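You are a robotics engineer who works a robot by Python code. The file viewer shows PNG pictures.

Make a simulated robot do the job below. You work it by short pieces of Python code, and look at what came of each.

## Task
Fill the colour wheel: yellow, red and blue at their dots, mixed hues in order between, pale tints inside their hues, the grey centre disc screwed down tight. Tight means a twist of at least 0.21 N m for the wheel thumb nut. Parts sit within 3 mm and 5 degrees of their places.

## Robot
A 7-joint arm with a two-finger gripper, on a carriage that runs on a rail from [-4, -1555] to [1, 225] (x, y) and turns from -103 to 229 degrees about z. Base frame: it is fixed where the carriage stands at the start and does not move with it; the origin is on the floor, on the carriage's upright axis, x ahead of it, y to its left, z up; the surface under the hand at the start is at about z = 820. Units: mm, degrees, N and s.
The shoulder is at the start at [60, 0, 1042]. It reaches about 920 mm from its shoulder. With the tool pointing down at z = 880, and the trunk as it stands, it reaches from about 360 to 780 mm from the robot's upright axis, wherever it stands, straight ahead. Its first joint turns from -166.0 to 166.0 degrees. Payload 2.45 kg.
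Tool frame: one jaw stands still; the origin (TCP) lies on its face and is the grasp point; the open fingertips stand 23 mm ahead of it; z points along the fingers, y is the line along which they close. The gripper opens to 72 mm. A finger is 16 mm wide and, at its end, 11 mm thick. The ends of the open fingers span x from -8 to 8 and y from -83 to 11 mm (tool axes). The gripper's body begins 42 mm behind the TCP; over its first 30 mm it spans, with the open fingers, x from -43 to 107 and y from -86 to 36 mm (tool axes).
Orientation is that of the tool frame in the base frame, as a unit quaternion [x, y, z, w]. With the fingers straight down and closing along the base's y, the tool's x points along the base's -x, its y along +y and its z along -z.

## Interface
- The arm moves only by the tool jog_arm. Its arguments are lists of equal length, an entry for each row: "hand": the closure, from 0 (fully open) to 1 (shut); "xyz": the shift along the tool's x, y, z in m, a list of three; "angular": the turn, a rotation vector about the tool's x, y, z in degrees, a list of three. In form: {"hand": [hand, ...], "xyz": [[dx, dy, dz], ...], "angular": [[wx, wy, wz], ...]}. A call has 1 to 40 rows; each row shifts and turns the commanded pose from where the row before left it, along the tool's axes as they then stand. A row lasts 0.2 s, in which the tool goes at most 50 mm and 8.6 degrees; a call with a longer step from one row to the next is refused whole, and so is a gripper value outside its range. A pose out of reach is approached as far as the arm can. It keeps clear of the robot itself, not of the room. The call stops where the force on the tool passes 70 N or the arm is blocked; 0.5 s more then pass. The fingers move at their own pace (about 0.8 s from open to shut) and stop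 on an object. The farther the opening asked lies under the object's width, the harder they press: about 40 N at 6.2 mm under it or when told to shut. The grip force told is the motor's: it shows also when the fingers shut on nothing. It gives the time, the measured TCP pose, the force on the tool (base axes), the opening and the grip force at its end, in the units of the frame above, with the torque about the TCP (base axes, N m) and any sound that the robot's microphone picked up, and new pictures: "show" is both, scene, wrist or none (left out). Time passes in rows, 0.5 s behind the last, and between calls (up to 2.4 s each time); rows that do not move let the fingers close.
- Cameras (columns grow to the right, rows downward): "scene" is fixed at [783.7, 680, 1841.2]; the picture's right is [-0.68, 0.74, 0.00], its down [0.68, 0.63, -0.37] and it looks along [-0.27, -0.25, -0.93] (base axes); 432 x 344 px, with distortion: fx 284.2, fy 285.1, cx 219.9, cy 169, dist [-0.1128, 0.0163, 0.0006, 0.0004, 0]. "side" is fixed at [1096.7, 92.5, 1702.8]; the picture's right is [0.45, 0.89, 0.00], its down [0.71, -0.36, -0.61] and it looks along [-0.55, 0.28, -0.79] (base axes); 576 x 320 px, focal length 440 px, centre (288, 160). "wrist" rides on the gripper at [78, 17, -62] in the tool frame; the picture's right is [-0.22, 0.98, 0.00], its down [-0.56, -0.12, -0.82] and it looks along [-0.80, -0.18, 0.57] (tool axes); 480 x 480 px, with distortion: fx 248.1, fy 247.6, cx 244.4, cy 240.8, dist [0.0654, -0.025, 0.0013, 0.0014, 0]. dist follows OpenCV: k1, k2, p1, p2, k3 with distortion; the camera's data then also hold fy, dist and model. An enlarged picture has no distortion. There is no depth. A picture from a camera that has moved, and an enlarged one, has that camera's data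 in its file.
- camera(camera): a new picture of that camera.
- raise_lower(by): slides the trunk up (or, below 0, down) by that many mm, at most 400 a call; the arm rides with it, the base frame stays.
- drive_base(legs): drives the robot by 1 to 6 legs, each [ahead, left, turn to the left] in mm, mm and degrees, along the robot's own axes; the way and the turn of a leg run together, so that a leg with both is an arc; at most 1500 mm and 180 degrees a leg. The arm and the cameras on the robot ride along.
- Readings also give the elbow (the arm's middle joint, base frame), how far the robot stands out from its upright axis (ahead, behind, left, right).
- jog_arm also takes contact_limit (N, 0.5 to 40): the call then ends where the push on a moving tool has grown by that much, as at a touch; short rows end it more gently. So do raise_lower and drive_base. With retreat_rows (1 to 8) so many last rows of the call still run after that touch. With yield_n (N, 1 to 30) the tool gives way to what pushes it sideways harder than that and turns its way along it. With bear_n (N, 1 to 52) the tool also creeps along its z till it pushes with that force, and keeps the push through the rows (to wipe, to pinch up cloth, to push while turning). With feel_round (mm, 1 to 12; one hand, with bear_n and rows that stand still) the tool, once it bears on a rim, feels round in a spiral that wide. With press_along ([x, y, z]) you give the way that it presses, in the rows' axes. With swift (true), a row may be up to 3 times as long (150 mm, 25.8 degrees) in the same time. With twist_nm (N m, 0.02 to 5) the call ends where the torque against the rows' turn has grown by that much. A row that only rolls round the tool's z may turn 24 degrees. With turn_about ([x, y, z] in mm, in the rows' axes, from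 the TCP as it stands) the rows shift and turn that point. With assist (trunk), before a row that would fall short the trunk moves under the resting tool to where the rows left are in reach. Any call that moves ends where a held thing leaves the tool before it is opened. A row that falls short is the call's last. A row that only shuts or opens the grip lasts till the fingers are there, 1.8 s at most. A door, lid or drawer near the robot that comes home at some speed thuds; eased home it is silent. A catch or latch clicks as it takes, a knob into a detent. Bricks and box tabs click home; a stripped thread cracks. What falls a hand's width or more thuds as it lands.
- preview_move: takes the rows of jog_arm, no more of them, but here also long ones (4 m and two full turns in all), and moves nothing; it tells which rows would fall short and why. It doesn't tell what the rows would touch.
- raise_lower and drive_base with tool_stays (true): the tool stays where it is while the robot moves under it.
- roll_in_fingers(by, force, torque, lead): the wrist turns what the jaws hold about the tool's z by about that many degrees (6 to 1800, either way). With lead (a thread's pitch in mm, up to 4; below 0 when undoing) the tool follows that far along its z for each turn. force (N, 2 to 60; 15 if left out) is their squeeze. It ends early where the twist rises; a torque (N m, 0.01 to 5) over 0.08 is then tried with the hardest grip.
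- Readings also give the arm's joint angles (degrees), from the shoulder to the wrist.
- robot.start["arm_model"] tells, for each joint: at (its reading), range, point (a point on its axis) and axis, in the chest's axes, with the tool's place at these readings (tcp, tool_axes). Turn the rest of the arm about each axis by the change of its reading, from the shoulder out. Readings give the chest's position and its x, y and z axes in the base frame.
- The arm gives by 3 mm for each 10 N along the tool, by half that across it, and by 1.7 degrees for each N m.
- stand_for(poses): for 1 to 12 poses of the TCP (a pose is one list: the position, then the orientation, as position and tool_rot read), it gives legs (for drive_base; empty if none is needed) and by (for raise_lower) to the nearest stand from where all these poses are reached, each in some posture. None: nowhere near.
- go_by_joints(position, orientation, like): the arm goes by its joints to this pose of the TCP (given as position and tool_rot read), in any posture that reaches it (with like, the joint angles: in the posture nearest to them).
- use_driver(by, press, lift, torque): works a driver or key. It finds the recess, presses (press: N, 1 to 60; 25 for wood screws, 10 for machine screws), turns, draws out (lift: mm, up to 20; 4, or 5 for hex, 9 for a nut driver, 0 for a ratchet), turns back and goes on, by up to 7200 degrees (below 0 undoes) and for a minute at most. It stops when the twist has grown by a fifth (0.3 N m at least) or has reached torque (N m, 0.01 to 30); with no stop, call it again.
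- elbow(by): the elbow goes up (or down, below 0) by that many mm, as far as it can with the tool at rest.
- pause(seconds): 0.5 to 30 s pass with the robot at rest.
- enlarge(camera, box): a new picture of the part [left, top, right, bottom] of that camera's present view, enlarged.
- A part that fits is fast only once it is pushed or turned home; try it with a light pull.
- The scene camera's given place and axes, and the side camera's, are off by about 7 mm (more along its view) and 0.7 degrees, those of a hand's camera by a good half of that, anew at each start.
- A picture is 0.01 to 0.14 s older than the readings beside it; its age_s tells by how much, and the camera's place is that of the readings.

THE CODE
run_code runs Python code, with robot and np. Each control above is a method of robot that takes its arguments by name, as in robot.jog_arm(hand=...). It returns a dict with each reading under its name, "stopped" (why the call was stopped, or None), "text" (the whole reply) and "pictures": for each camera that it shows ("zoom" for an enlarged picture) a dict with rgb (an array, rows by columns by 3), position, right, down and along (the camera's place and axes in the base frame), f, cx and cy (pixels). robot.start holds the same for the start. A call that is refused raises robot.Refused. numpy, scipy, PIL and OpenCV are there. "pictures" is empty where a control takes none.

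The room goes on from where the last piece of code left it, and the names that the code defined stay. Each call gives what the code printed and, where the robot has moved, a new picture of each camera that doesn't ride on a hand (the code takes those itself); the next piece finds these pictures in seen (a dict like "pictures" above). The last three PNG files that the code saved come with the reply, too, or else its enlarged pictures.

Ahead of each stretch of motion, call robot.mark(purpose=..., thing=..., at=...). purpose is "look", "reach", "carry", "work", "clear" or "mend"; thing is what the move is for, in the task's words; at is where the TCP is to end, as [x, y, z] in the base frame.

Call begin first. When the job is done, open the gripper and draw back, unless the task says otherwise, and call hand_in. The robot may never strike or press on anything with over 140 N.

Request:
begin()

```text
The code runs in /workdir/runs/start0.
time_s: 0.0
position: [362.0, 58.5, 1071.2]
tool_rot: [0.0, 1.0, 0.0, 0.0]
contact_force: [-0.4, -0.5, -0.2]
torque: [-0.01, 0.04, -0.01]
width: 71.7
finger_force: 0.0
joint angles: [-9.7, 1.0, 1.2, 132.1, -14.5, 54.6, -3.5]
elbow: [106.9, 11.1, 1446.2]
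trunk travel left (down, up): [-525.0, 65.0]
robot x, y, heading: [2.8, 0.1, -0.2]
stands out: [419.0, 228.0, 435.0, 1765.0]
chest position: [-0.3, 0.5, 1042.7]
chest axes: [[1.0, 0.0, 0.0], [0.0, 1.0, 0.0], [0.0, 0.0, 1.0]]
at 0 s; pictures: scene, side
```

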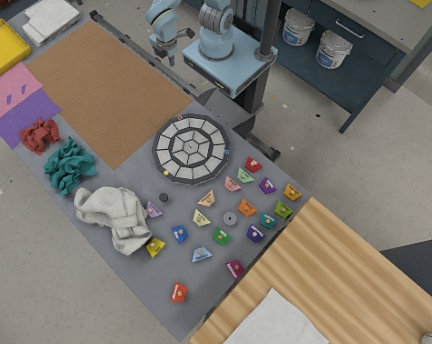

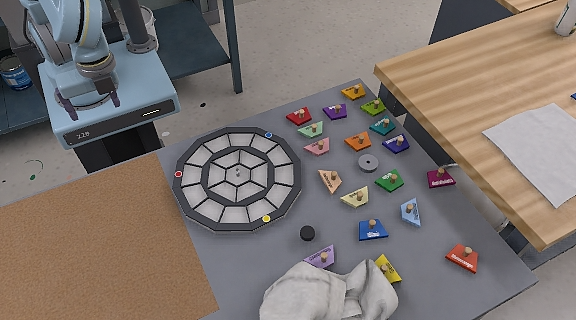

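```python
from PIL import Image
import cv2, json
print(robot.start.keys())
print(robot.start['arm_model'])
for k,v in robot.start['pictures'].items(): print(k,{a:b for a,b in v.items() if a!='rgb'})
def sv(p,name):
    Image.fromarray(p['rgb'] if isinstance(p,dict) else p).save(name)
r=robot.enlarge(camera='side',box=[160,110,320,250]); z1=r['pictures']['zoom']; print(r['text'],z1['rgb'].shape); sv(z1,'a.png')
r=robot.enlarge(camera='side',box=[275,70,465,200]); z2=r['pictures']['zoom']; sv(z2,'b.png')
r=robot.enlarge(camera='side',box=[290,170,490,310]); z3=r['pictures']['zoom']; sv(z3,'c.png')
print({a:b for a,b in z3.items() if a!='rgb'})
```

```text
dict_keys(['stopped', 'text', 'time_s', 'position', 'tool_rot', 'contact_force', 'torque', 'width', 'finger_force', 'joint angles', 'elbow', 'trunk travel left (down, up)', 'robot x, y, heading', 'stands out', 'chest position', 'chest axes', 'pictures', 'arm_model'])
{'at': [-9.75, 1.04, 1.22, 132.13, -14.52, 54.64, -3.5], 'range': [[-164.0, 164.0], [-84.0, 118.0], [-147.0, 147.0], [2.0, 147.0], [-164.0, 164.0], [-164.0, 164.0], [-172.0, 172.0]], 'point': [[60.0, 0.0, -168.4], [60.0, 0.0, 0.0], [62.2, 0.4, 121.7], [104.9, 8.5, 405.1], [204.8, 27.9, 362.1], [362.6, 58.6, 211.3], [362.6, 58.6, 141.3]], 'axis': [[0.0, 0.0, -1.0], [-0.1693, 0.9856, 0.0], [0.018, 0.0031, 0.9998], [-0.1902, 0.9817, 0.0004], [0.716, 0.139, -0.6842], [0.0529, 0.8643, -0.5002], [0.0, 0.0, -1.0]], 'slides': [False, False, False, False, False, False, False], 'tcp': [362.6, 58.6, 29.7], 'tool_axes': [[-1.0, 0.0, 0.0], [0.0, 1.0, 0.0], [0.0, 0.0, -1.0]]}
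scene {'position': array([ 783.7,  680. , 1841.2]), 'right': array([-0.6773,  0.7357,  0.    ]), 'down': array([ 0.683 ,  0.6289, -0.3715]), 'along': array([-0.2733, -0.2516, -0.9284]), 'f': 284.2, 'cx': 219.9, 'cy': 169.0, 'fy': 285.1, 'dist': array([-0.1128,  0.0163,  0.0006,  0.0004,  0.    ]), 'model': 'radial', 'age_s': 0.048}
wrist {'position': array([ 286.2,   75.9, 1135.9]), 'right': array([ 2.175e-01,  9.760e-01, -4.000e-04]), 'down': array([ 0.5595, -0.1244,  0.8194]), 'along': array([ 0.7997, -0.1785, -0.5733]), 'f': 248.1, 'cx': 244.4, 'cy': 240.8, 'fy': 247.6, 'dist': array([ 0.0654, -0.025 ,  0.0013,  0.0014,  0.    ]), 'model': 'radial', 'age_s': 0.04}
side {'position': array([1096.7,   92.5, 1702.8]), 'right': array([0.4519, 0.8921, 0.    ]), 'down': array([ 0.7061, -0.3577, -0.6112]), 'along': array([-0.5452,  0.2762, -0.7915]), 'f': 439.6, 'cx': 288.0, 'cy': 160.0, 'age_s': 0.029}
2.29 times; it has an f, cx and cy of its own (320, 576, 3)
{'position': array([1096.7,   92.5, 1702.8]), 'right': array([0.4519, 0.8921, 0.    ]), 'down': array([ 0.7061, -0.3577, -0.6112]), 'along': array([-0.5452,  0.2762, -0.7915]), 'f': 1004.8, 'cx': 54.9, 'cy': -22.9, 'age_s': 0.029}
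at 0 s; pictures: a.png, b.png, c.png
```

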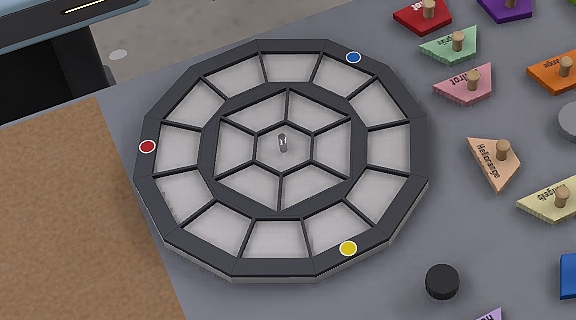

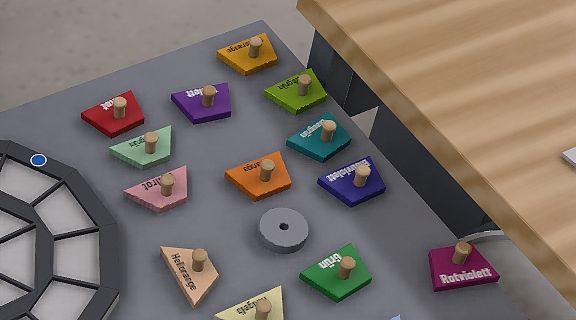

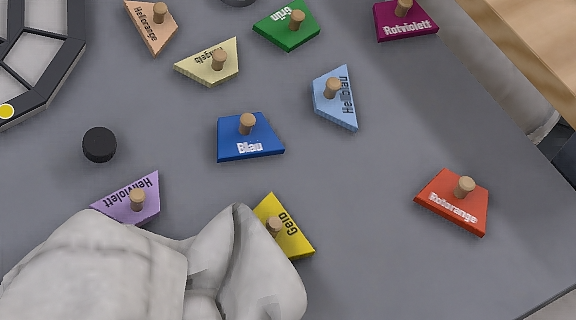

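```python
Z={}
def zoom(cam,box,name=None):
    r=robot.enlarge(camera=cam,box=box); z=r['pictures']['zoom']
    if name: sv(z,name+'.png'); Z[name]=z
    return z
z=zoom('scene',[140,105,240,192],'s_wheel'); print(z['rgb'].shape,{a:b for a,b in z.items() if a!='rgb'})
zoom('scene',[120,185,200,265],'s_cloth')
zoom('side',[290,215,410,295],'d_cloth')
print(robot.start['pictures']['wrist']['rgb'].shape)
```

```text
(343, 432, 3) {'position': array([ 783.7,  680. , 1841.2]), 'right': array([-0.6773,  0.7357,  0.    ]), 'down': array([ 0.683 ,  0.6289, -0.3715]), 'along': array([-0.2733, -0.2516, -0.9284]), 'f': 1108.7, 'cx': 334.9, 'cy': 252.7, 'age_s': 0.048}
(480, 480, 3)
at 0 s; pictures: s_wheel.png, s_cloth.png, d_cloth.png
```

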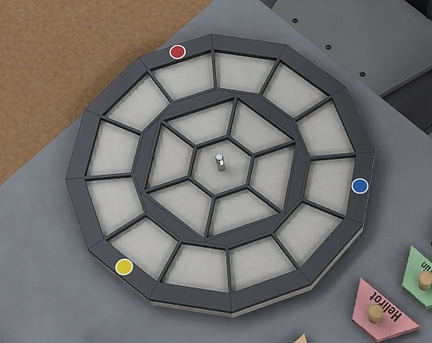

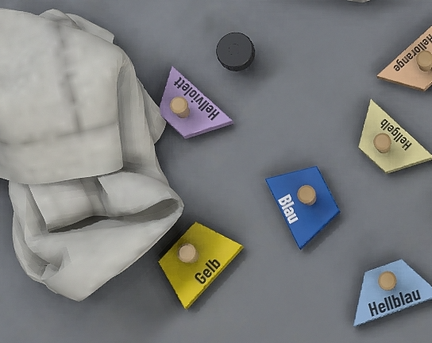

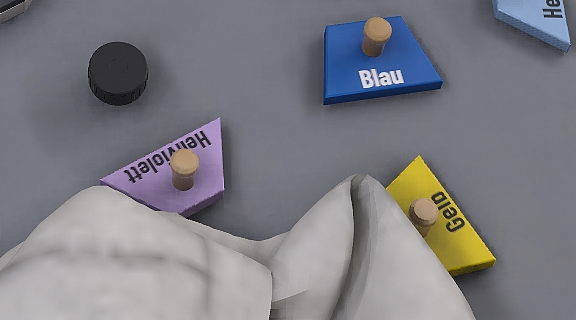

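```python
r=robot.camera(camera='wrist'); w0=r['pictures']['wrist']; sv(w0,'w0.png')
zoom('scene',[215,150,310,245],'s_p1')
zoom('scene',[160,185,260,310],'s_p2')
```

```text
at 0 s; pictures: w0.png, s_p1.png, s_p2.png
```

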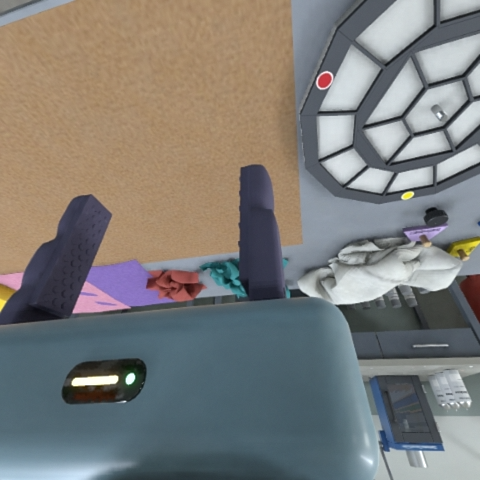

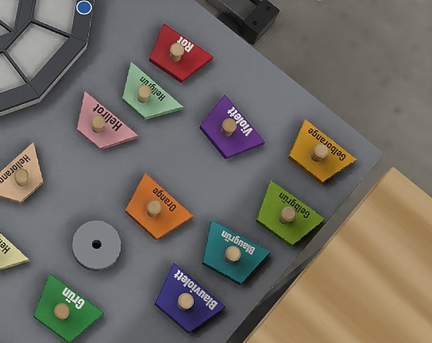

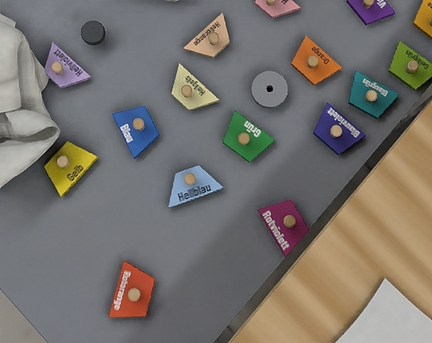

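```python
def proj(p,P):
    P=np.atleast_2d(np.asarray(P,float)); d=P-p['position']
    x=d@p['right']; y=d@p['down']; z=d@p['along']; x=x/z; y=y/z
    if 'dist' in p:
        k1,k2,p1,p2,k3=p['dist']; r2=x*x+y*y; s=1+k1*r2+k2*r2**2+k3*r2**3
        x,y=x*s+2*p1*x*y+p2*(r2+2*x*x), y*s+p1*(r2+2*y*y)+2*p2*x*y
    return np.c_[p['f']*x+p['cx'],p.get('fy',p['f'])*y+p['cy']]
def ray(p,uv):
    uv=np.atleast_2d(np.asarray(uv,float))
    if 'dist' in p:
        K=np.array([[p['f'],0,p['cx']],[0,p.get('fy',p['f']),p['cy']],[0,0,1]])
        n=cv2.undistortPointsIter(uv.reshape(-1,1,2),K,np.array(p['dist']),None,None,(3,50,1e-9)).reshape(-1,2)
    else: n=np.c_[(uv[:,0]-p['cx'])/p['f'],(uv[:,1]-p['cy'])/p['f']]
    return n[:,:1]*p['right']+n[:,1:]*p['down']+p['along']
def back(p,uv,z):
    d=ray(p,uv); t=(z-p['position'][2])/d[:,2]; return p['position']+d*t[:,None]
S0=robot.start['pictures']
print(back(S0['side'],[[238,175],[462,257],[353,92],[441,178],[307,233],[368,163]],825))
print(back(S0['scene'],[[191,147],[179,293],[292,192],[236,269],[163,197],[230,218]],825))
tiles={'side':[],'scene':[]}
for x in range(165,490,80):
    for y in range(70,300,44):
        tiles['side'].append(zoom('side',[x,y,x+96,y+53]))
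for x in range(130,300,56):
    for y in range(105,300,44):
        tiles['scene'].append(zoom('scene',[x,y,x+72,y+57]))
print([ (len(v), v[0]['f'], v[0]['rgb'].shape) for v in tiles.values()])
def ortho(pics,z,x0,x1,y0,y1,s=2.0):
    # image: columns = +y, rows = +x  (as seen from above, robot at the top)
    xs=np.arange(x0,x1,1/s); ys=np.arange(y0,y1,1/s)
    X,Y=np.meshgrid(xs,ys,indexing='ij'); P=np.c_[X.ravel(),Y.ravel(),np.full(X.size,z)]
    acc=np.zeros(X.shape+(3,),np.float32); ws=np.zeros(X.shape,np.float32)
    for p in pics:
        uv=proj(p,P).astype(np.float32); h,w=p['rgb'].shape[:2]
        u=uv[:,0].reshape(X.shape); v=uv[:,1].reshape(X.shape)
        wt=np.clip(np.minimum(np.minimum(u,w-1-u),np.minimum(v,h-1-v)),0,30)
        wt*= (((P-p['position'])@p['along'])>5).reshape(X.shape)
        if wt.max()<=0: continue
        im=cv2.remap(p['rgb'],u,v,cv2.INTER_CUBIC)
        acc+=im*wt[...,None]; ws+=wt
    return (acc/np.maximum(ws,1e-6)[...,None]).clip(0,255).astype(np.uint8)
sv(ortho(tiles['side'],828,250,850,130,700,1.8),'o_side.png')
sv(ortho(tiles['scene'],828,250,850,130,700,1.8),'o_scene.png')
```

```text
[[478.07251268 268.12081232 825.        ]
 [897.20993116 614.02425082 825.        ]
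 [356.6247445  676.19036554 825.        ]
 [710.75260729 707.47042476 825.        ]
 [695.23650043 343.5125048  825.        ]
 [591.26772047 573.62129235 825.        ]]
[[493.29947023 256.20008016 825.        ]
 [905.16484487 605.63909719 825.        ]
 [369.25673064 666.83270075 825.        ]
 [717.30651492 693.67618448 825.        ]
 [710.55147149 324.46305093 825.        ]
 [599.71639331 560.25184009 825.        ]]
Traceback (most recent call last):
  File "code4", line 24, in <module>
    tiles['side'].append(zoom('side',[x,y,x+96,y+53]))
                         ~~~~^^^^^^^^^^^^^^^^^^^^^^^^
  File "code2", line 4, in zoom
    r=robot.enlarge(camera=cam,box=box); z=r['pictures']['zoom']
Refused: 343 is not a number from 0 to 320
at 0 s; pictures: 013_zoom.png, 014_zoom.png, 015_zoom.png
```

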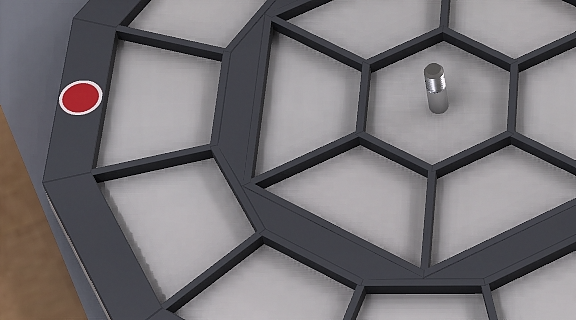

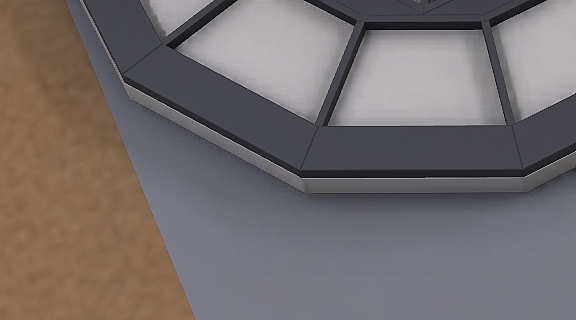

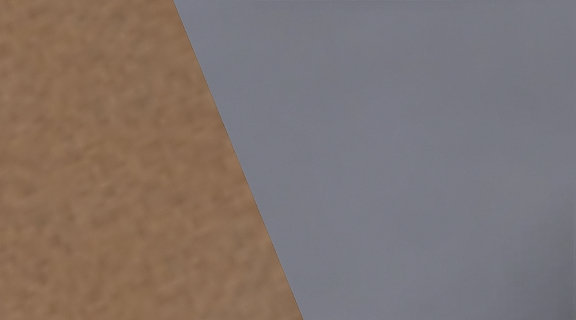

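```python
def tile_all():
    T={'side':[],'scene':[]}
    for x in range(165,490,80):
        for y in [70,112,154,196,238,266]:
            T['side'].append(zoom('side',[x,y,x+96,y+53]))
    for x in range(130,300,56):
        for y in [105,149,193,237,280]:
            T['scene'].append(zoom('scene',[x,y,x+72,y+57]))
    return T
tiles=tile_all()
print([ (len(v), v[0]['f'], v[0]['rgb'].shape) for v in tiles.values()])
def ortho(pics,z,x0,x1,y0,y1,s=2.0):
    # image: columns = +y, rows = +x  (as seen from above, robot at the top)
    xs=np.arange(x0,x1,1/s); ys=np.arange(y0,y1,1/s)
    X,Y=np.meshgrid(xs,ys,indexing='ij'); P=np.c_[X.ravel(),Y.ravel(),np.full(X.size,z)]
    acc=np.zeros(X.shape+(3,),np.float32); ws=np.zeros(X.shape,np.float32)
    for p in pics:
        uv=proj(p,P).astype(np.float32); h,w=p['rgb'].shape[:2]
        u=uv[:,0].reshape(X.shape); v=uv[:,1].reshape(X.shape)
        wt=np.clip(np.minimum(np.minimum(u,w-1-u),np.minimum(v,h-1-v)),0,30)
        wt*= (((P-p['position'])@p['along'])>5).reshape(X.shape)
        if wt.max()<=0: continue
        im=cv2.remap(p['rgb'],u,v,cv2.INTER_CUBIC)
        acc+=im*wt[...,None]; ws+=wt
    return (acc/np.maximum(ws,1e-6)[...,None]).clip(0,255).astype(np.uint8)
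sv(ortho(tiles['side'],828,300,960,120,760,1.6),'o_side.png')
sv(ortho(tiles['scene'],828,300,960,120,760,1.6),'o_scene.png')
```

```text
Traceback (most recent call last):
  File "code5", line 11, in <module>
    tiles=tile_all()
  File "code5", line 6, in tile_all
    T['side'].append(zoom('side',[x,y,x+96,y+53]))
                     ~~~~^^^^^^^^^^^^^^^^^^^^^^^^
  File "code2", line 4, in zoom
    r=robot.enlarge(camera=cam,box=box); z=r['pictures']['zoom']
Refused: 581 is not a number from 0 to 576
at 0 s; pictures: 037_zoom.png, 038_zoom.png, 039_zoom.png
```

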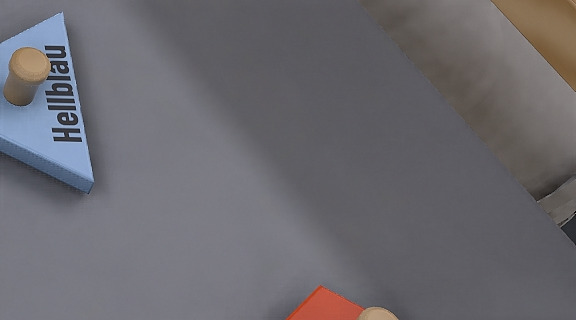

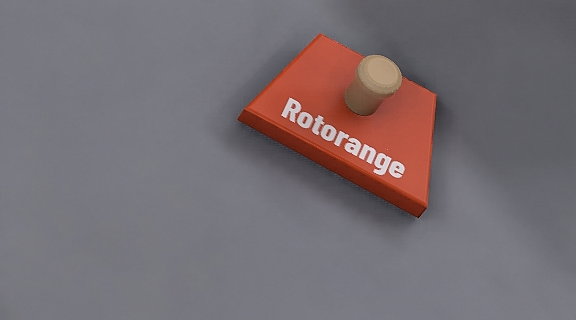

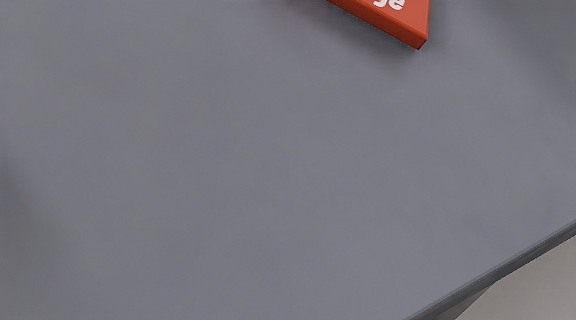

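```python
def tile_all():
    T={'side':[],'scene':[]}
    for x in [165,245,325,405]:
        for y in [70,112,154,196,238]:
            T['side'].append(zoom('side',[x,y,x+96,y+53]))
    for x in [130,186,242]:
        for y in [105,149,193,237,280]:
            T['scene'].append(zoom('scene',[x,y,x+72,y+57]))
    return T
tiles=tile_all()
print([ (len(v), v[0]['f'], v[0]['rgb'].shape) for v in tiles.values()])
def ortho(pics,z,x0,x1,y0,y1,s=2.0):
    # image: columns = +y, rows = +x  (as seen from above, robot at the top)
    xs=np.arange(x0,x1,1/s); ys=np.arange(y0,y1,1/s)
    X,Y=np.meshgrid(xs,ys,indexing='ij'); P=np.c_[X.ravel(),Y.ravel(),np.full(X.size,z)]
    acc=np.zeros(X.shape+(3,),np.float32); ws=np.zeros(X.shape,np.float32)
    for p in pics:
        uv=proj(p,P).astype(np.float32); h,w=p['rgb'].shape[:2]
        u=uv[:,0].reshape(X.shape); v=uv[:,1].reshape(X.shape)
        wt=np.clip(np.minimum(np.minimum(u,w-1-u),np.minimum(v,h-1-v)),0,30)
        wt*= (((P-p['position'])@p['along'])>5).reshape(X.shape)
        if wt.max()<=0: continue
        im=cv2.remap(p['rgb'],u,v,cv2.INTER_CUBIC)
        acc+=im*wt[...,None]; ws+=wt
    return (acc/np.maximum(ws,1e-6)[...,None]).clip(0,255).astype(np.uint8)
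sv(ortho(tiles['side'],828,300,960,120,760,1.6),'o_side.png')
sv(ortho(tiles['scene'],828,300,960,120,760,1.6),'o_scene.png')
```

```text
[(20, 2637.6, (320, 576, 3)), (15, 1668.4, (343, 432, 3))]
at 0 s; pictures: o_side.png, o_scene.png
```

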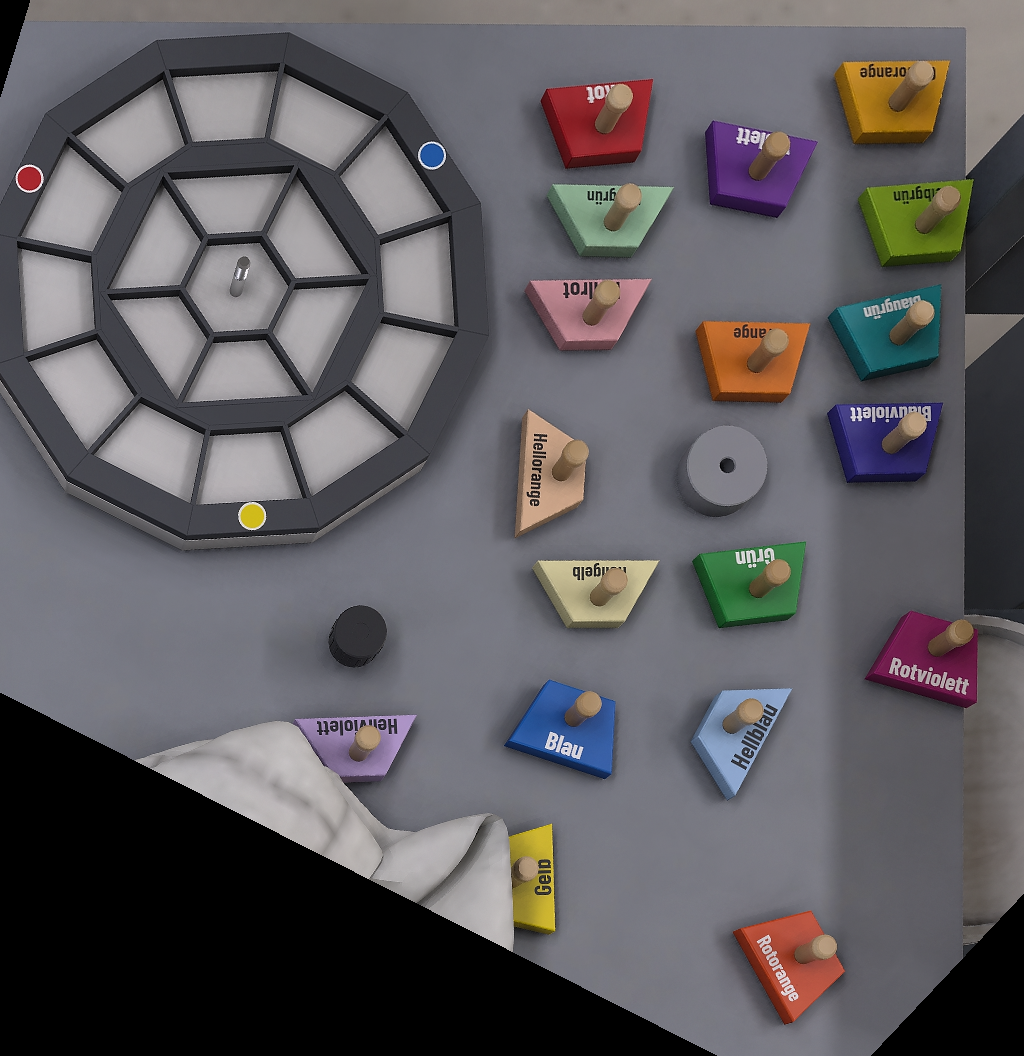

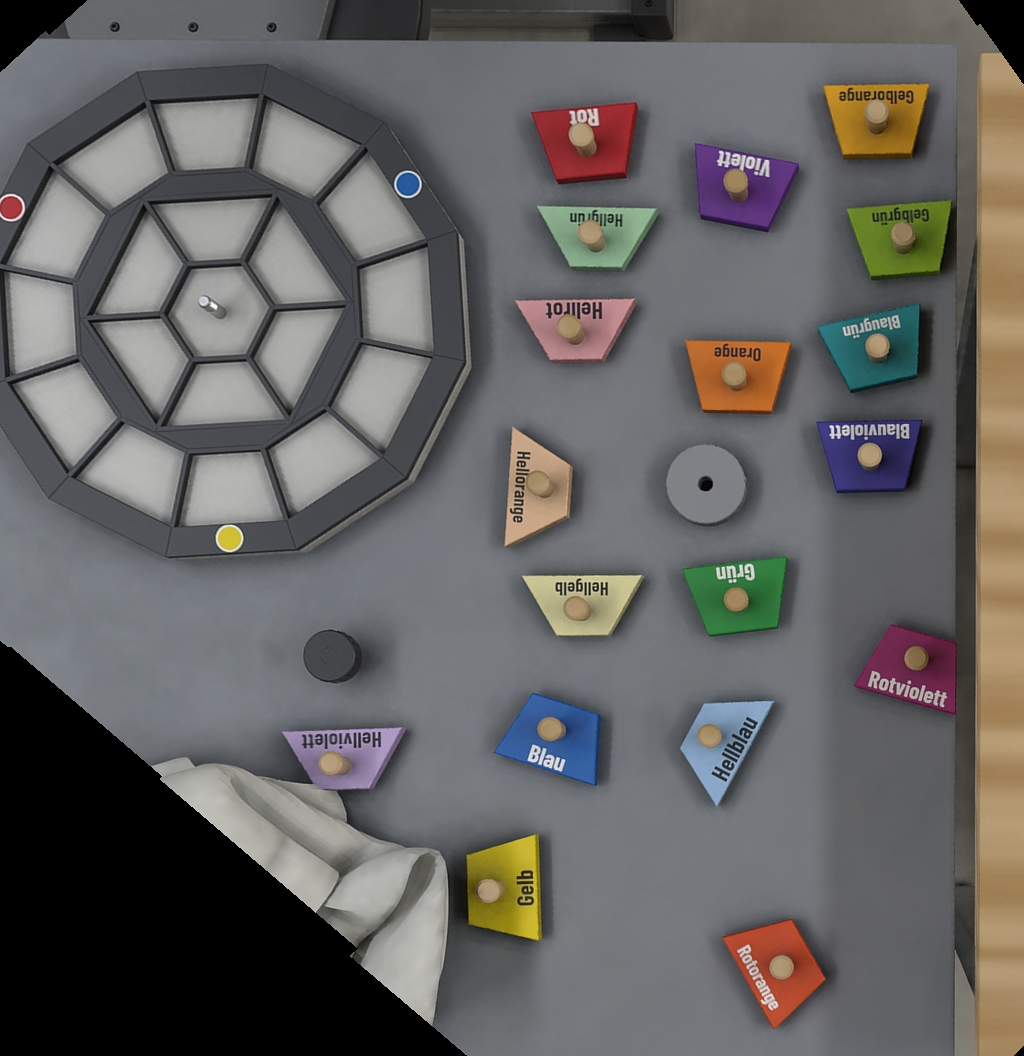

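```python
from scipy.spatial.transform import Rotation as Rot
from scipy.optimize import least_squares, minimize
AM=robot.start['arm_model']
q0=np.array(AM['at']); PT=np.array(AM['point']); AX=np.array(AM['axis']); AX/=np.linalg.norm(AX,axis=1)[:,None]
QR=np.array(AM['range'])
def fk(q,full=False):
    R=np.eye(3); t=np.zeros(3); pts=[]; axs=[]
    for i in range(7):
        pts.append(R@PT[i]+t); axs.append(R@AX[i])
        Ri=Rot.from_rotvec(AX[i]*np.radians(q[i]-q0[i])).as_matrix(); ti=PT[i]-Ri@PT[i]
        t=R@ti+t; R=R@Ri
    p=R@np.array(AM['tcp'])+t; Rt=R@np.array(AM['tool_axes']).T
    return (p,Rt,np.array(pts),np.array(axs)) if full else (p,Rt)
for q4 in [2,5,10,15,20,30]:
    q=q0.copy(); q[3]=q4; p,Rt,pts,_=fk(q,True); print(q4,np.linalg.norm(pts[5]-pts[1]))
def Rdown(yaw,tilt=0,az=0):
    # yaw 0: start orientation; tilt leans the finger tips toward azimuth az
    R=Rot.from_euler('z',yaw,degrees=True)*Rot.from_quat([0,1,0,0])
    a=np.radians(az); ax=np.array([np.sin(a),-np.cos(a),0])
    return (Rot.from_rotvec(ax*np.radians(tilt))*R).as_matrix()
def pose(p,R): return list(map(float,p))+list(map(float,Rot.from_matrix(R).as_quat()))
for nm,k in dict(RO=(900,608),G=(852,428),RV=(709,698),HB=(757,568),B=(752,470),GO=(368,672),HV=(775,335)).items():
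    az=np.degrees(np.arctan2(k[1]-225,k[0])); 
    for tilt in [0,15,30,45,60,70,80,90]:
        R=Rdown(az+180,tilt,az); p=np.array([k[0],k[1],845])-R[:,2]*17
        r=robot.stand_for(poses=[pose(p,R)])
        if r.get('legs') is not None: print(nm,round(np.hypot(k[0],k[1]-225)),tilt,r['text']); break
    else: print(nm,'none',r['text'])
```

```text
2 731.1474327827491
5 732.575457051062
10 733.8532600734285
15 733.7513160187999
20 732.2698261159455
30 725.1826280731002
RO none legs: None
by: None
G 876 45 legs: [[0.6, 222.4, 0.0]]
by: 0.0
RV 852 30 legs: [[0.6, 222.4, 0.0], [0.0, 0.0, 30.0]]
by: 0.0
HB 831 30 legs: [[0.6, 222.4, 0.0]]
by: 0.0
B 791 15 legs: [[0.6, 222.4, 0.0]]
by: 0.0
GO 579 0 legs: [[0.6, 222.4, 0.0]]
by: 0.0
HV 783 15 legs: [[0.6, 222.4, 0.0]]
by: 0.0
at 0 s; pictures: scene, side
```

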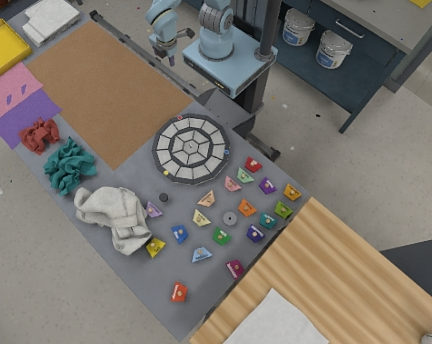

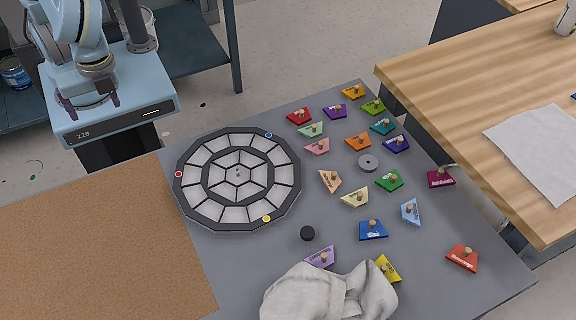

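```python
def zoom_at(cam,P,w):
    p=S0[cam]; u,v=proj(p,P)[0]; H,W=p['rgb'].shape[:2]; h=w*H/W
    l=int(round(np.clip(u-w/2,0,W-w))); t=int(round(np.clip(v-h/2,0,H-h)))
    return zoom(cam,[l,t,int(l+w),int(t+h)])
def crop(p,P,half=90,k=3):
    u,v=proj(p,P)[0]; M=np.array([[k,0,-(u-half)*k],[0,k,-(v-half)*k]],float)
    return cv2.warpAffine(p['rgb'],M,(2*half*k,2*half*k),flags=cv2.INTER_CUBIC)
ims=[crop(zoom_at('side',P,96),P,90,3) for P in [(478,268,840),(695,343,830),(591,573,830),(897,614,835)]]
sv(np.vstack([np.hstack(ims[:2]),np.hstack(ims[2:])]),'a.png')
ims=[crop(zoom_at('scene',P,72),P,67,4) for P in [(493,256,840),(710,324,830),(600,560,830),(905,605,835)]]
sv(np.vstack([np.hstack(ims[:2]),np.hstack(ims[2:])]),'b.png')
wz=zoom('wrist',[280,0,480,280]); sv(wz,'c.png'); print({a:b for a,b in wz.items() if a!='rgb'})
```

```text
{'position': array([ 286.2,   75.9, 1135.9]), 'right': array([ 2.175e-01,  9.760e-01, -4.000e-04]), 'down': array([ 0.5595, -0.1244,  0.8194]), 'along': array([ 0.7997, -0.1785, -0.5733]), 'f': 437.7, 'cx': 60.2, 'cy': 410.9, 'age_s': 0.04}
at 0 s; pictures: a.png, b.png, c.png
```

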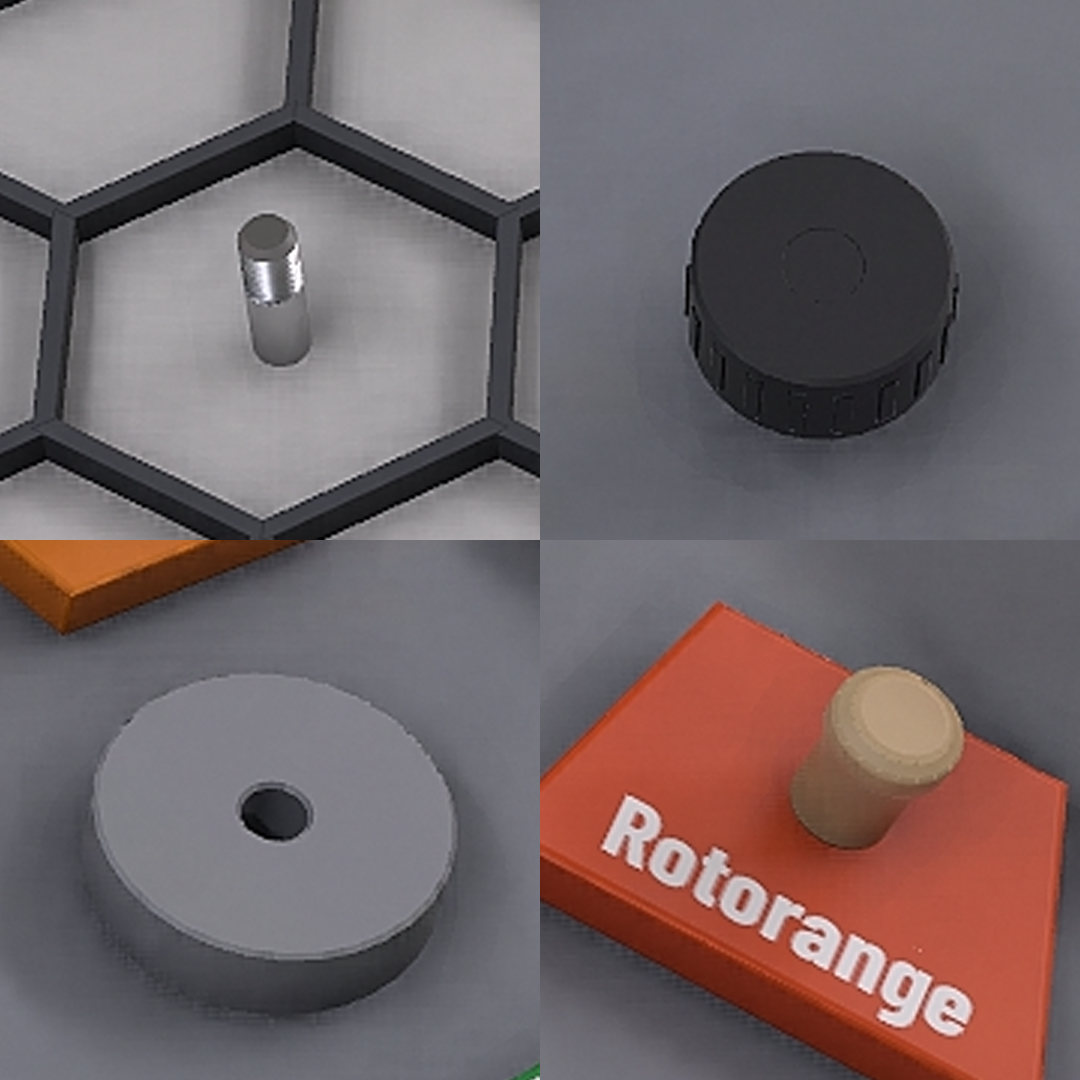

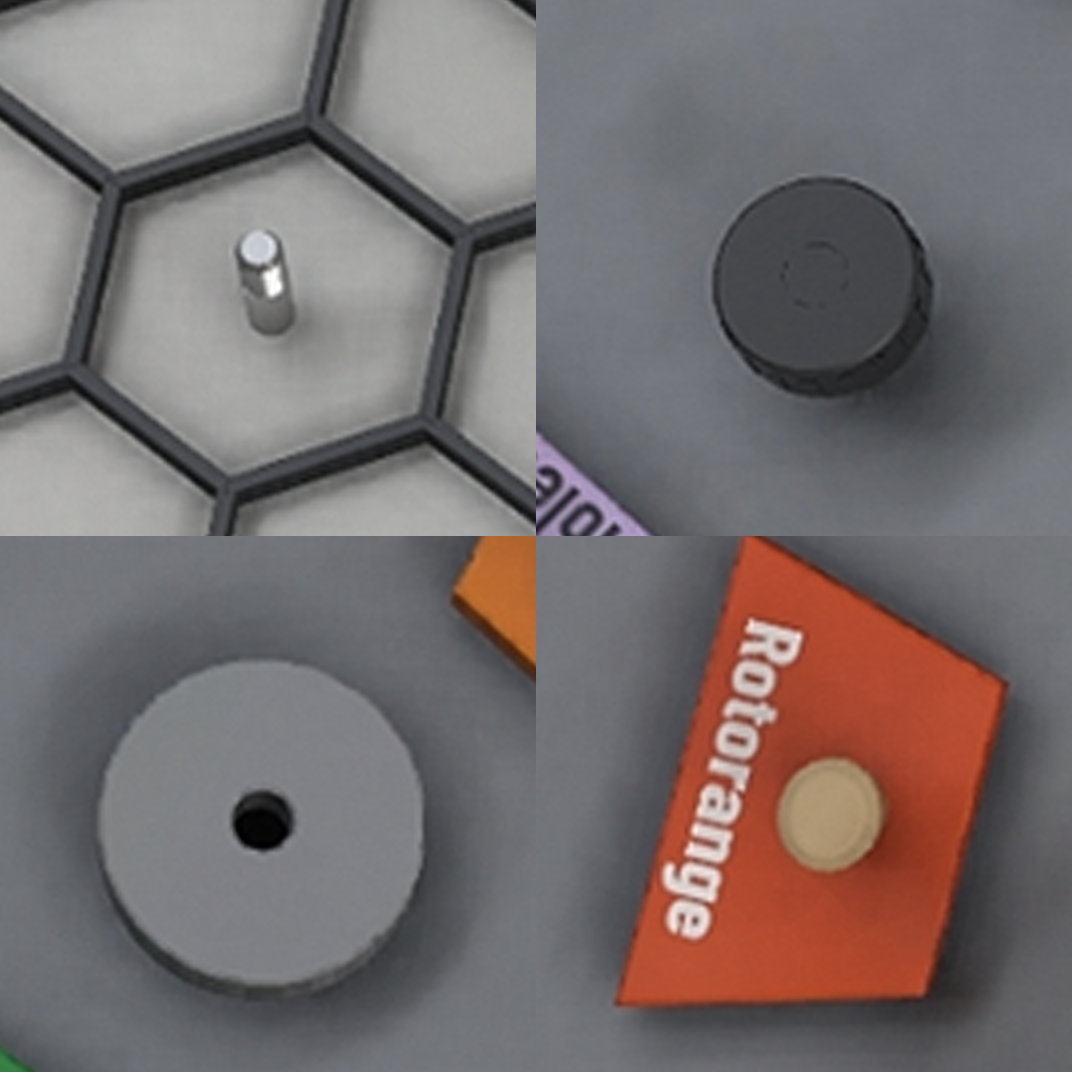

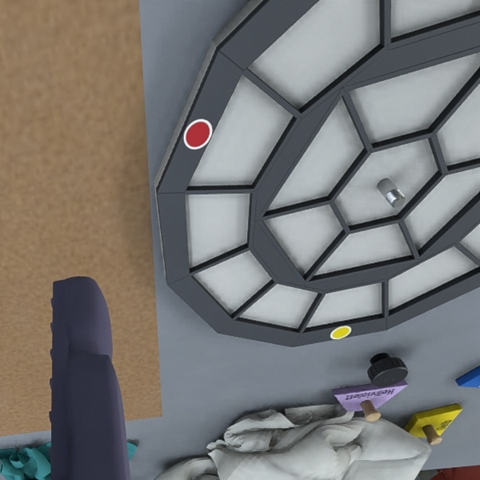

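```python
def cam_fix(p,c):
    # fixed camera correction c: translation (base), rotvec deg (base)
    R=Rot.from_rotvec(np.radians(c[3:6])).as_matrix(); q=dict(p)
    M=np.c_[p['right'],p['down'],p['along']]; U,_,Vt=np.linalg.svd(M); M=R@(U@Vt)
    q['position']=p['position']+c[:3]; q['right'],q['down'],q['along']=M.T; return q
# wrist nominal mount from the start reading
Rt0=Rot.from_quat(robot.start['tool_rot']).as_matrix(); pt0=np.array(robot.start['position'])
pw=S0['wrist']; Mw=Rt0.T@np.c_[pw['right'],pw['down'],pw['along']]; tw=Rt0.T@(pw['position']-pt0)
print(tw,Mw, robot.start['position'],robot.start['tool_rot'])
print({k:v for k,v in r.items() if k not in('pictures',)})
r=robot.camera(camera='wrist'); print({k:v for k,v in r.items() if k not in('pictures',)}); print({a:b for a,b in r['pictures']['wrist'].items() if a!='rgb'})
```

```text
[ 75.8  17.4 -64.7] [[-2.175e-01 -5.595e-01 -7.997e-01]
 [ 9.760e-01 -1.244e-01 -1.785e-01]
 [ 4.000e-04 -8.194e-01  5.733e-01]] [362.0, 58.5, 1071.2] [0.0, 1.0, 0.0, 0.0]
{'stopped': None, 'text': 'legs: [[0.6, 222.4, 0.0]]\nby: 0.0', 'legs': [[0.6, 222.4, 0.0]], 'by': 0.0}
{'stopped': None, 'text': 'taken', 'taken': ''}
{'position': array([ 286.2,   75.9, 1135.9]), 'right': array([ 2.175e-01,  9.760e-01, -4.000e-04]), 'down': array([ 0.5595, -0.1244,  0.8194]), 'along': array([ 0.7997, -0.1785, -0.5733]), 'f': 248.1, 'cx': 244.4, 'cy': 240.8, 'fy': 247.6, 'dist': array([ 0.0654, -0.025 ,  0.0013,  0.0014,  0.    ]), 'model': 'radial', 'age_s': 0.04}
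at 0 s; pictures: none, as the robot has not moved
```

```python
def o2w(c,r): return np.array([300+r/1.6,120+c/1.6,828.])
pairs=dict(red=((29,178),(11,207)),blue=((431,155),(407,184)),yel=((252,516),(229,538)),
 a=((653,79),(637,102)),b=((949,61),(929,84)),c=((811,911),(792,920)),g=((552,824),(539,834)),hv=((416,715),(405,727)),
 e=((528,409),(513,427)),f=((791,688),(774,701)),h=((943,403),(921,420)))
nod=lambda p:{k:v for k,v in p.items() if k not in('dist','fy','rgb')}
side0=nod(S0['side']); scene0=nod(S0['scene'])
obs=[]
for k,(a,b) in pairs.items():
    obs.append(('side',k,proj(side0,o2w(*a))[0],0.25,side0)); obs.append(('scene',k,proj(scene0,o2w(*b))[0],0.2,scene0))
for k,uv in dict(red=(198,134),yel=(341,332),hv=(407,383),g=(458,404)).items(): obs.append(('wrist',k,np.array(uv,float),1.0,wz))
keys=list(pairs)
def res(x):
    C={'side':x[0:6],'scene':x[6:12],'wrist':x[12:18]}; zd,zp=x[18:20]; P=x[20:].reshape(-1,2); out=[]
    for cam,k,uv,s,p in obs:
        i=keys.index(k); X=np.r_[P[i],zd if i<3 else zp]
        out+=list((proj(cam_fix(p,C[cam]),X)[0]-uv)/s)
    sg=np.array([5,5,5,.45,.45,.45])
    out+=list(x[0:6]/sg)+list(x[6:12]/sg)+list(x[12:18]/(sg*.6))+[(zp-830)/6]
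    return np.array(out)
x0=np.r_[np.zeros(18),830,830,np.array([o2w(*pairs[k][0])[:2] for k in keys]).ravel()]
s=least_squares(res,x0); np.set_printoptions(precision=2,suppress=True,linewidth=150)
print(s.x[:18].reshape(3,6),s.x[18:20],dict(zip(keys,s.x[20:].reshape(-1,2))),s.fun)
cov=np.linalg.inv(s.jac.T@s.jac); print(np.sqrt(np.diag(cov))[18:])
CF={'side':s.x[0:6].copy(),'scene':s.x[6:12].copy()}
zz=s.x[19]
a=ortho([cam_fix(p,CF['side']) for p in tiles['side']],zz,300,960,90,760,1.5)
b=ortho([cam_fix(p,CF['scene']) for p in tiles['scene']],zz,300,960,90,760,1.5)
sv(((a.astype(int)+b)//2).astype(np.uint8),'a.png'); sv(b,'b.png')
```

```text
[[-0.95 -0.32 -6.43 -0.23 -0.03  0.01]
 [-0.34  1.65  4.66  0.01  0.21 -0.05]
 [ 0.47 -0.48  0.92  0.22 -0.22 -0.02]] [841.71 828.87] {'red': array([427.25, 132.98]), 'blue': array([413.58, 378.41]), 'yel': array([633.26, 269.22]), 'a': array([357.15, 519.42]), 'b': array([346.18, 702.51]), 'c': array([871.3 , 616.83]), 'g': array([817.27, 457.26]), 'hv': array([749.93, 373.6 ]), 'e': array([561.19, 441.97]), 'f': array([733.62, 604.99]), 'h': array([557.58, 698.  ])} [-0.17  0.4   0.11 -0.39  0.28 -0.34 -0.42 -0.22 -0.09 -0.36  0.47  0.75  0.05  0.2   0.13 -0.12  0.45 -0.5  -0.45 -0.29 -0.54  0.14  0.23  0.57
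 -0.21 -0.18 -0.73 -0.36  0.61 -0.16 -0.17 -0.09 -0.25  0.79  0.82  0.03  0.43 -0.04 -0.13 -0.47 -0.51  0.12  0.21  0.49  0.42  0.01 -1.    0.06
 -1.04 -1.48  1.54  1.64 -0.19 -0.06 -1.29 -0.52 -0.07  0.01 -0.07  0.33  0.93  0.01  0.47 -0.11  0.16 -0.16  0.31  0.81 -0.82 -0.09 -0.19]
[3.6  3.59 2.81 2.76 3.02 2.96 2.8  2.8  3.4  3.25 3.73 3.75 3.42 3.61 3.14 3.17 2.99 2.97 3.   3.02 3.22 3.46 3.36 3.69]
at 0 s; pictures: a.png, b.png
```

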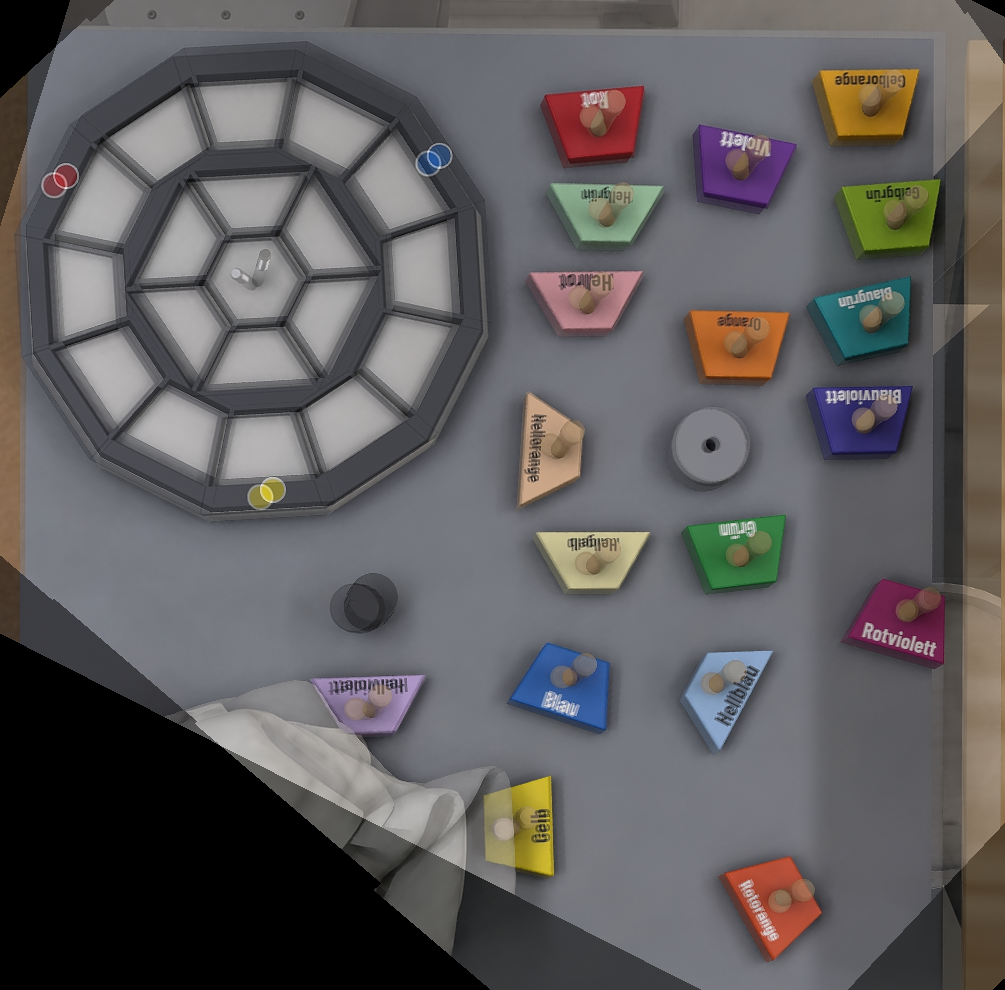

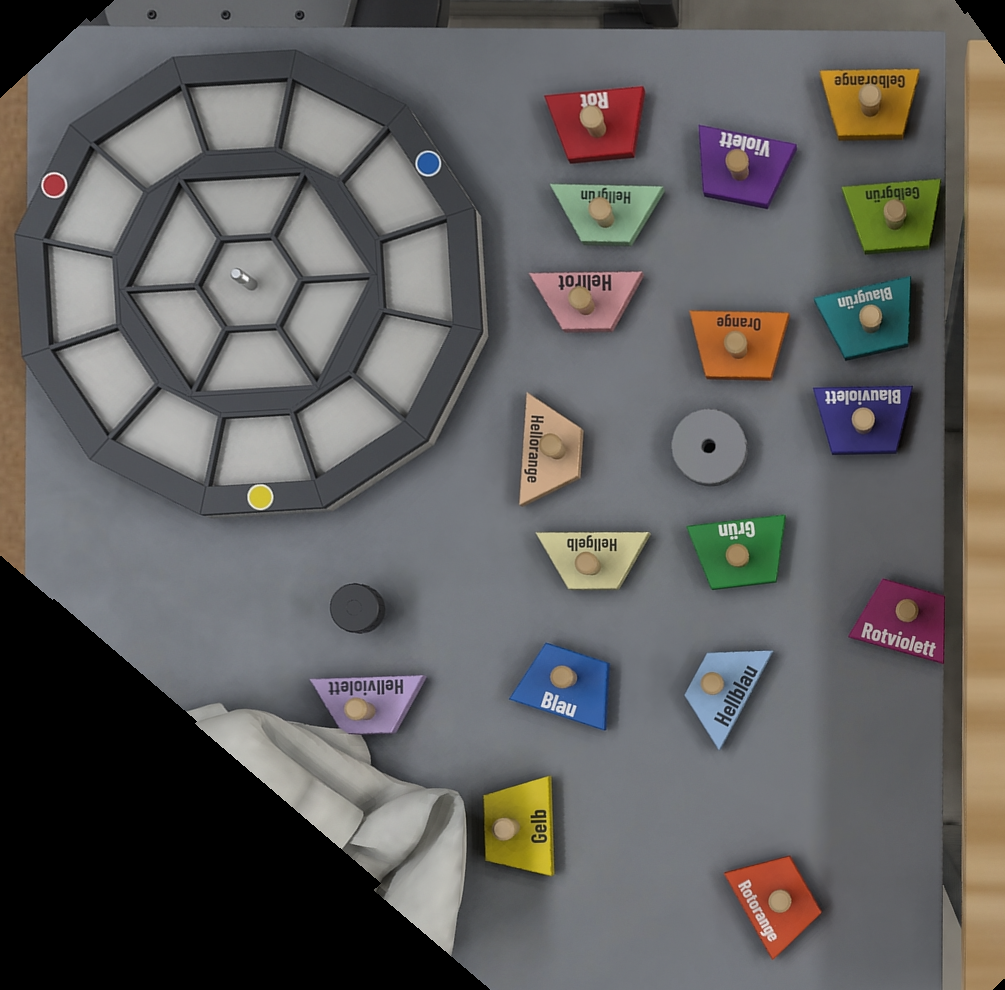

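```python
from scipy.ndimage import map_coordinates, gaussian_filter1d
CORN=dict(Rot=[(545,95),(644,86),(569,163),(633,156)],Violett=[(699,124),(797,143),(704,195),(767,208)],Gelborange=[(820,69),(919,69),(838,138),(903,138)],
Hellgruen=[(551,183),(663,186),(580,241),(631,241)],Gelbgruen=[(842,186),(940,179),(864,254),(929,247)],Hellrot=[(529,273),(642,271),(563,329),(612,329)],
Orange=[(690,311),(789,312),(707,377),(771,378)],Blaugruen=[(815,297),(911,276),(846,359),(909,345)],Blauviolett=[(814,387),(912,385),(832,453),(897,453)],
Hellorange=[(527,392),(520,505),(582,427),(579,475)],Hellgelb=[(537,532),(650,532),(569,588),(617,588)],Gruen=[(688,526),(785,515),(712,589),(777,581)],
Rotviolett=[(849,636),(944,662),(883,578),(945,595)],Blau=[(510,698),(606,730),(546,642),(608,663)],Hellblau=[(773,650),(719,750),(707,652),(685,695)],
Hellviolett=[(311,679),(426,675),(345,734),(394,732)],Gelb=[(552,775),(552,876),(484,795),(485,860)],Rotorange=[(725,873),(773,958),(790,856),(822,912)])
NAMES=list(CORN)
PAR={}
for n,c in CORN.items():
    c=np.array(c,float); W=np.c_[300+c[:,1]/1.5,90+c[:,0]/1.5]; L=W[:2].mean(0); S=W[2:].mean(0); d=L-S; e=W[1]-W[0]; nn=np.array([e[1],-e[0]]); nn*=np.sign(nn@d)
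    PAR[n+'.x'],PAR[n+'.y']=(L+S)/2; PAR[n+'.a']=np.degrees(np.arctan2(nn[1],nn[0]))%360
    print(n,(L+S)/2,round(PAR[n+'.a'],1),np.linalg.norm(e).round(1),np.linalg.norm(W[3]-W[2]).round(1),np.linalg.norm(d).round(1))
zf=841.7
pp=[cam_fix(p,CF['scene']) for p in tiles['scene']]
o=ortho(pp,zf,320,660,90,430,3); sv(o,'a.png')
o=ortho([cam_fix(p,CF['side']) for p in tiles['side']],zf,320,660,90,430,3); sv(o,'b.png')
```

```text
Rot [383.33 488.5 ] 185.2 66.3 42.9 46.2
Violett [411.67 584.5 ] 169.0 66.5 42.9 46.1
Gelborange [369. 670.] 180.0 66.0 43.3 46.0
Hellgruen [441.83 494.17] 178.5 74.7 34.0 37.7
Gelbgruen [444.33 685.83] 184.1 65.5 43.6 45.5
Hellrot [500.33 481.  ] 181.0 75.3 32.7 38.0
Orange [529.67 582.83] 179.4 66.0 42.7 44.0
Blaugruen [512.83 670.17] 192.3 65.5 43.0 44.7
Blauviolett [579.67 665.83] 181.2 65.3 43.3 44.7
Hellorange [599.83 458.  ] 266.5 75.5 32.1 38.0
Hellgelb [673.33 485.5 ] 180.0 75.3 32.0 37.3
Gruen [668.5  583.67] 186.5 65.1 43.7 43.3
Rotviolett [711.83 693.5 ] 344.7 65.7 42.9 43.3
Blau [755.5  468.33] 341.6 67.5 43.6 42.9
Hellblau [757.83 570.67] 61.6 75.8 32.2 37.7
Hellviolett [770. 336.] 182.0 76.7 32.7 37.3
Gelb [851.  435.5] 90.0 67.3 43.3 45.0
Rotorange [899.83 608.33] 299.5 65.1 43.0 43.4
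at 0 s; pictures: a.png, b.png
```

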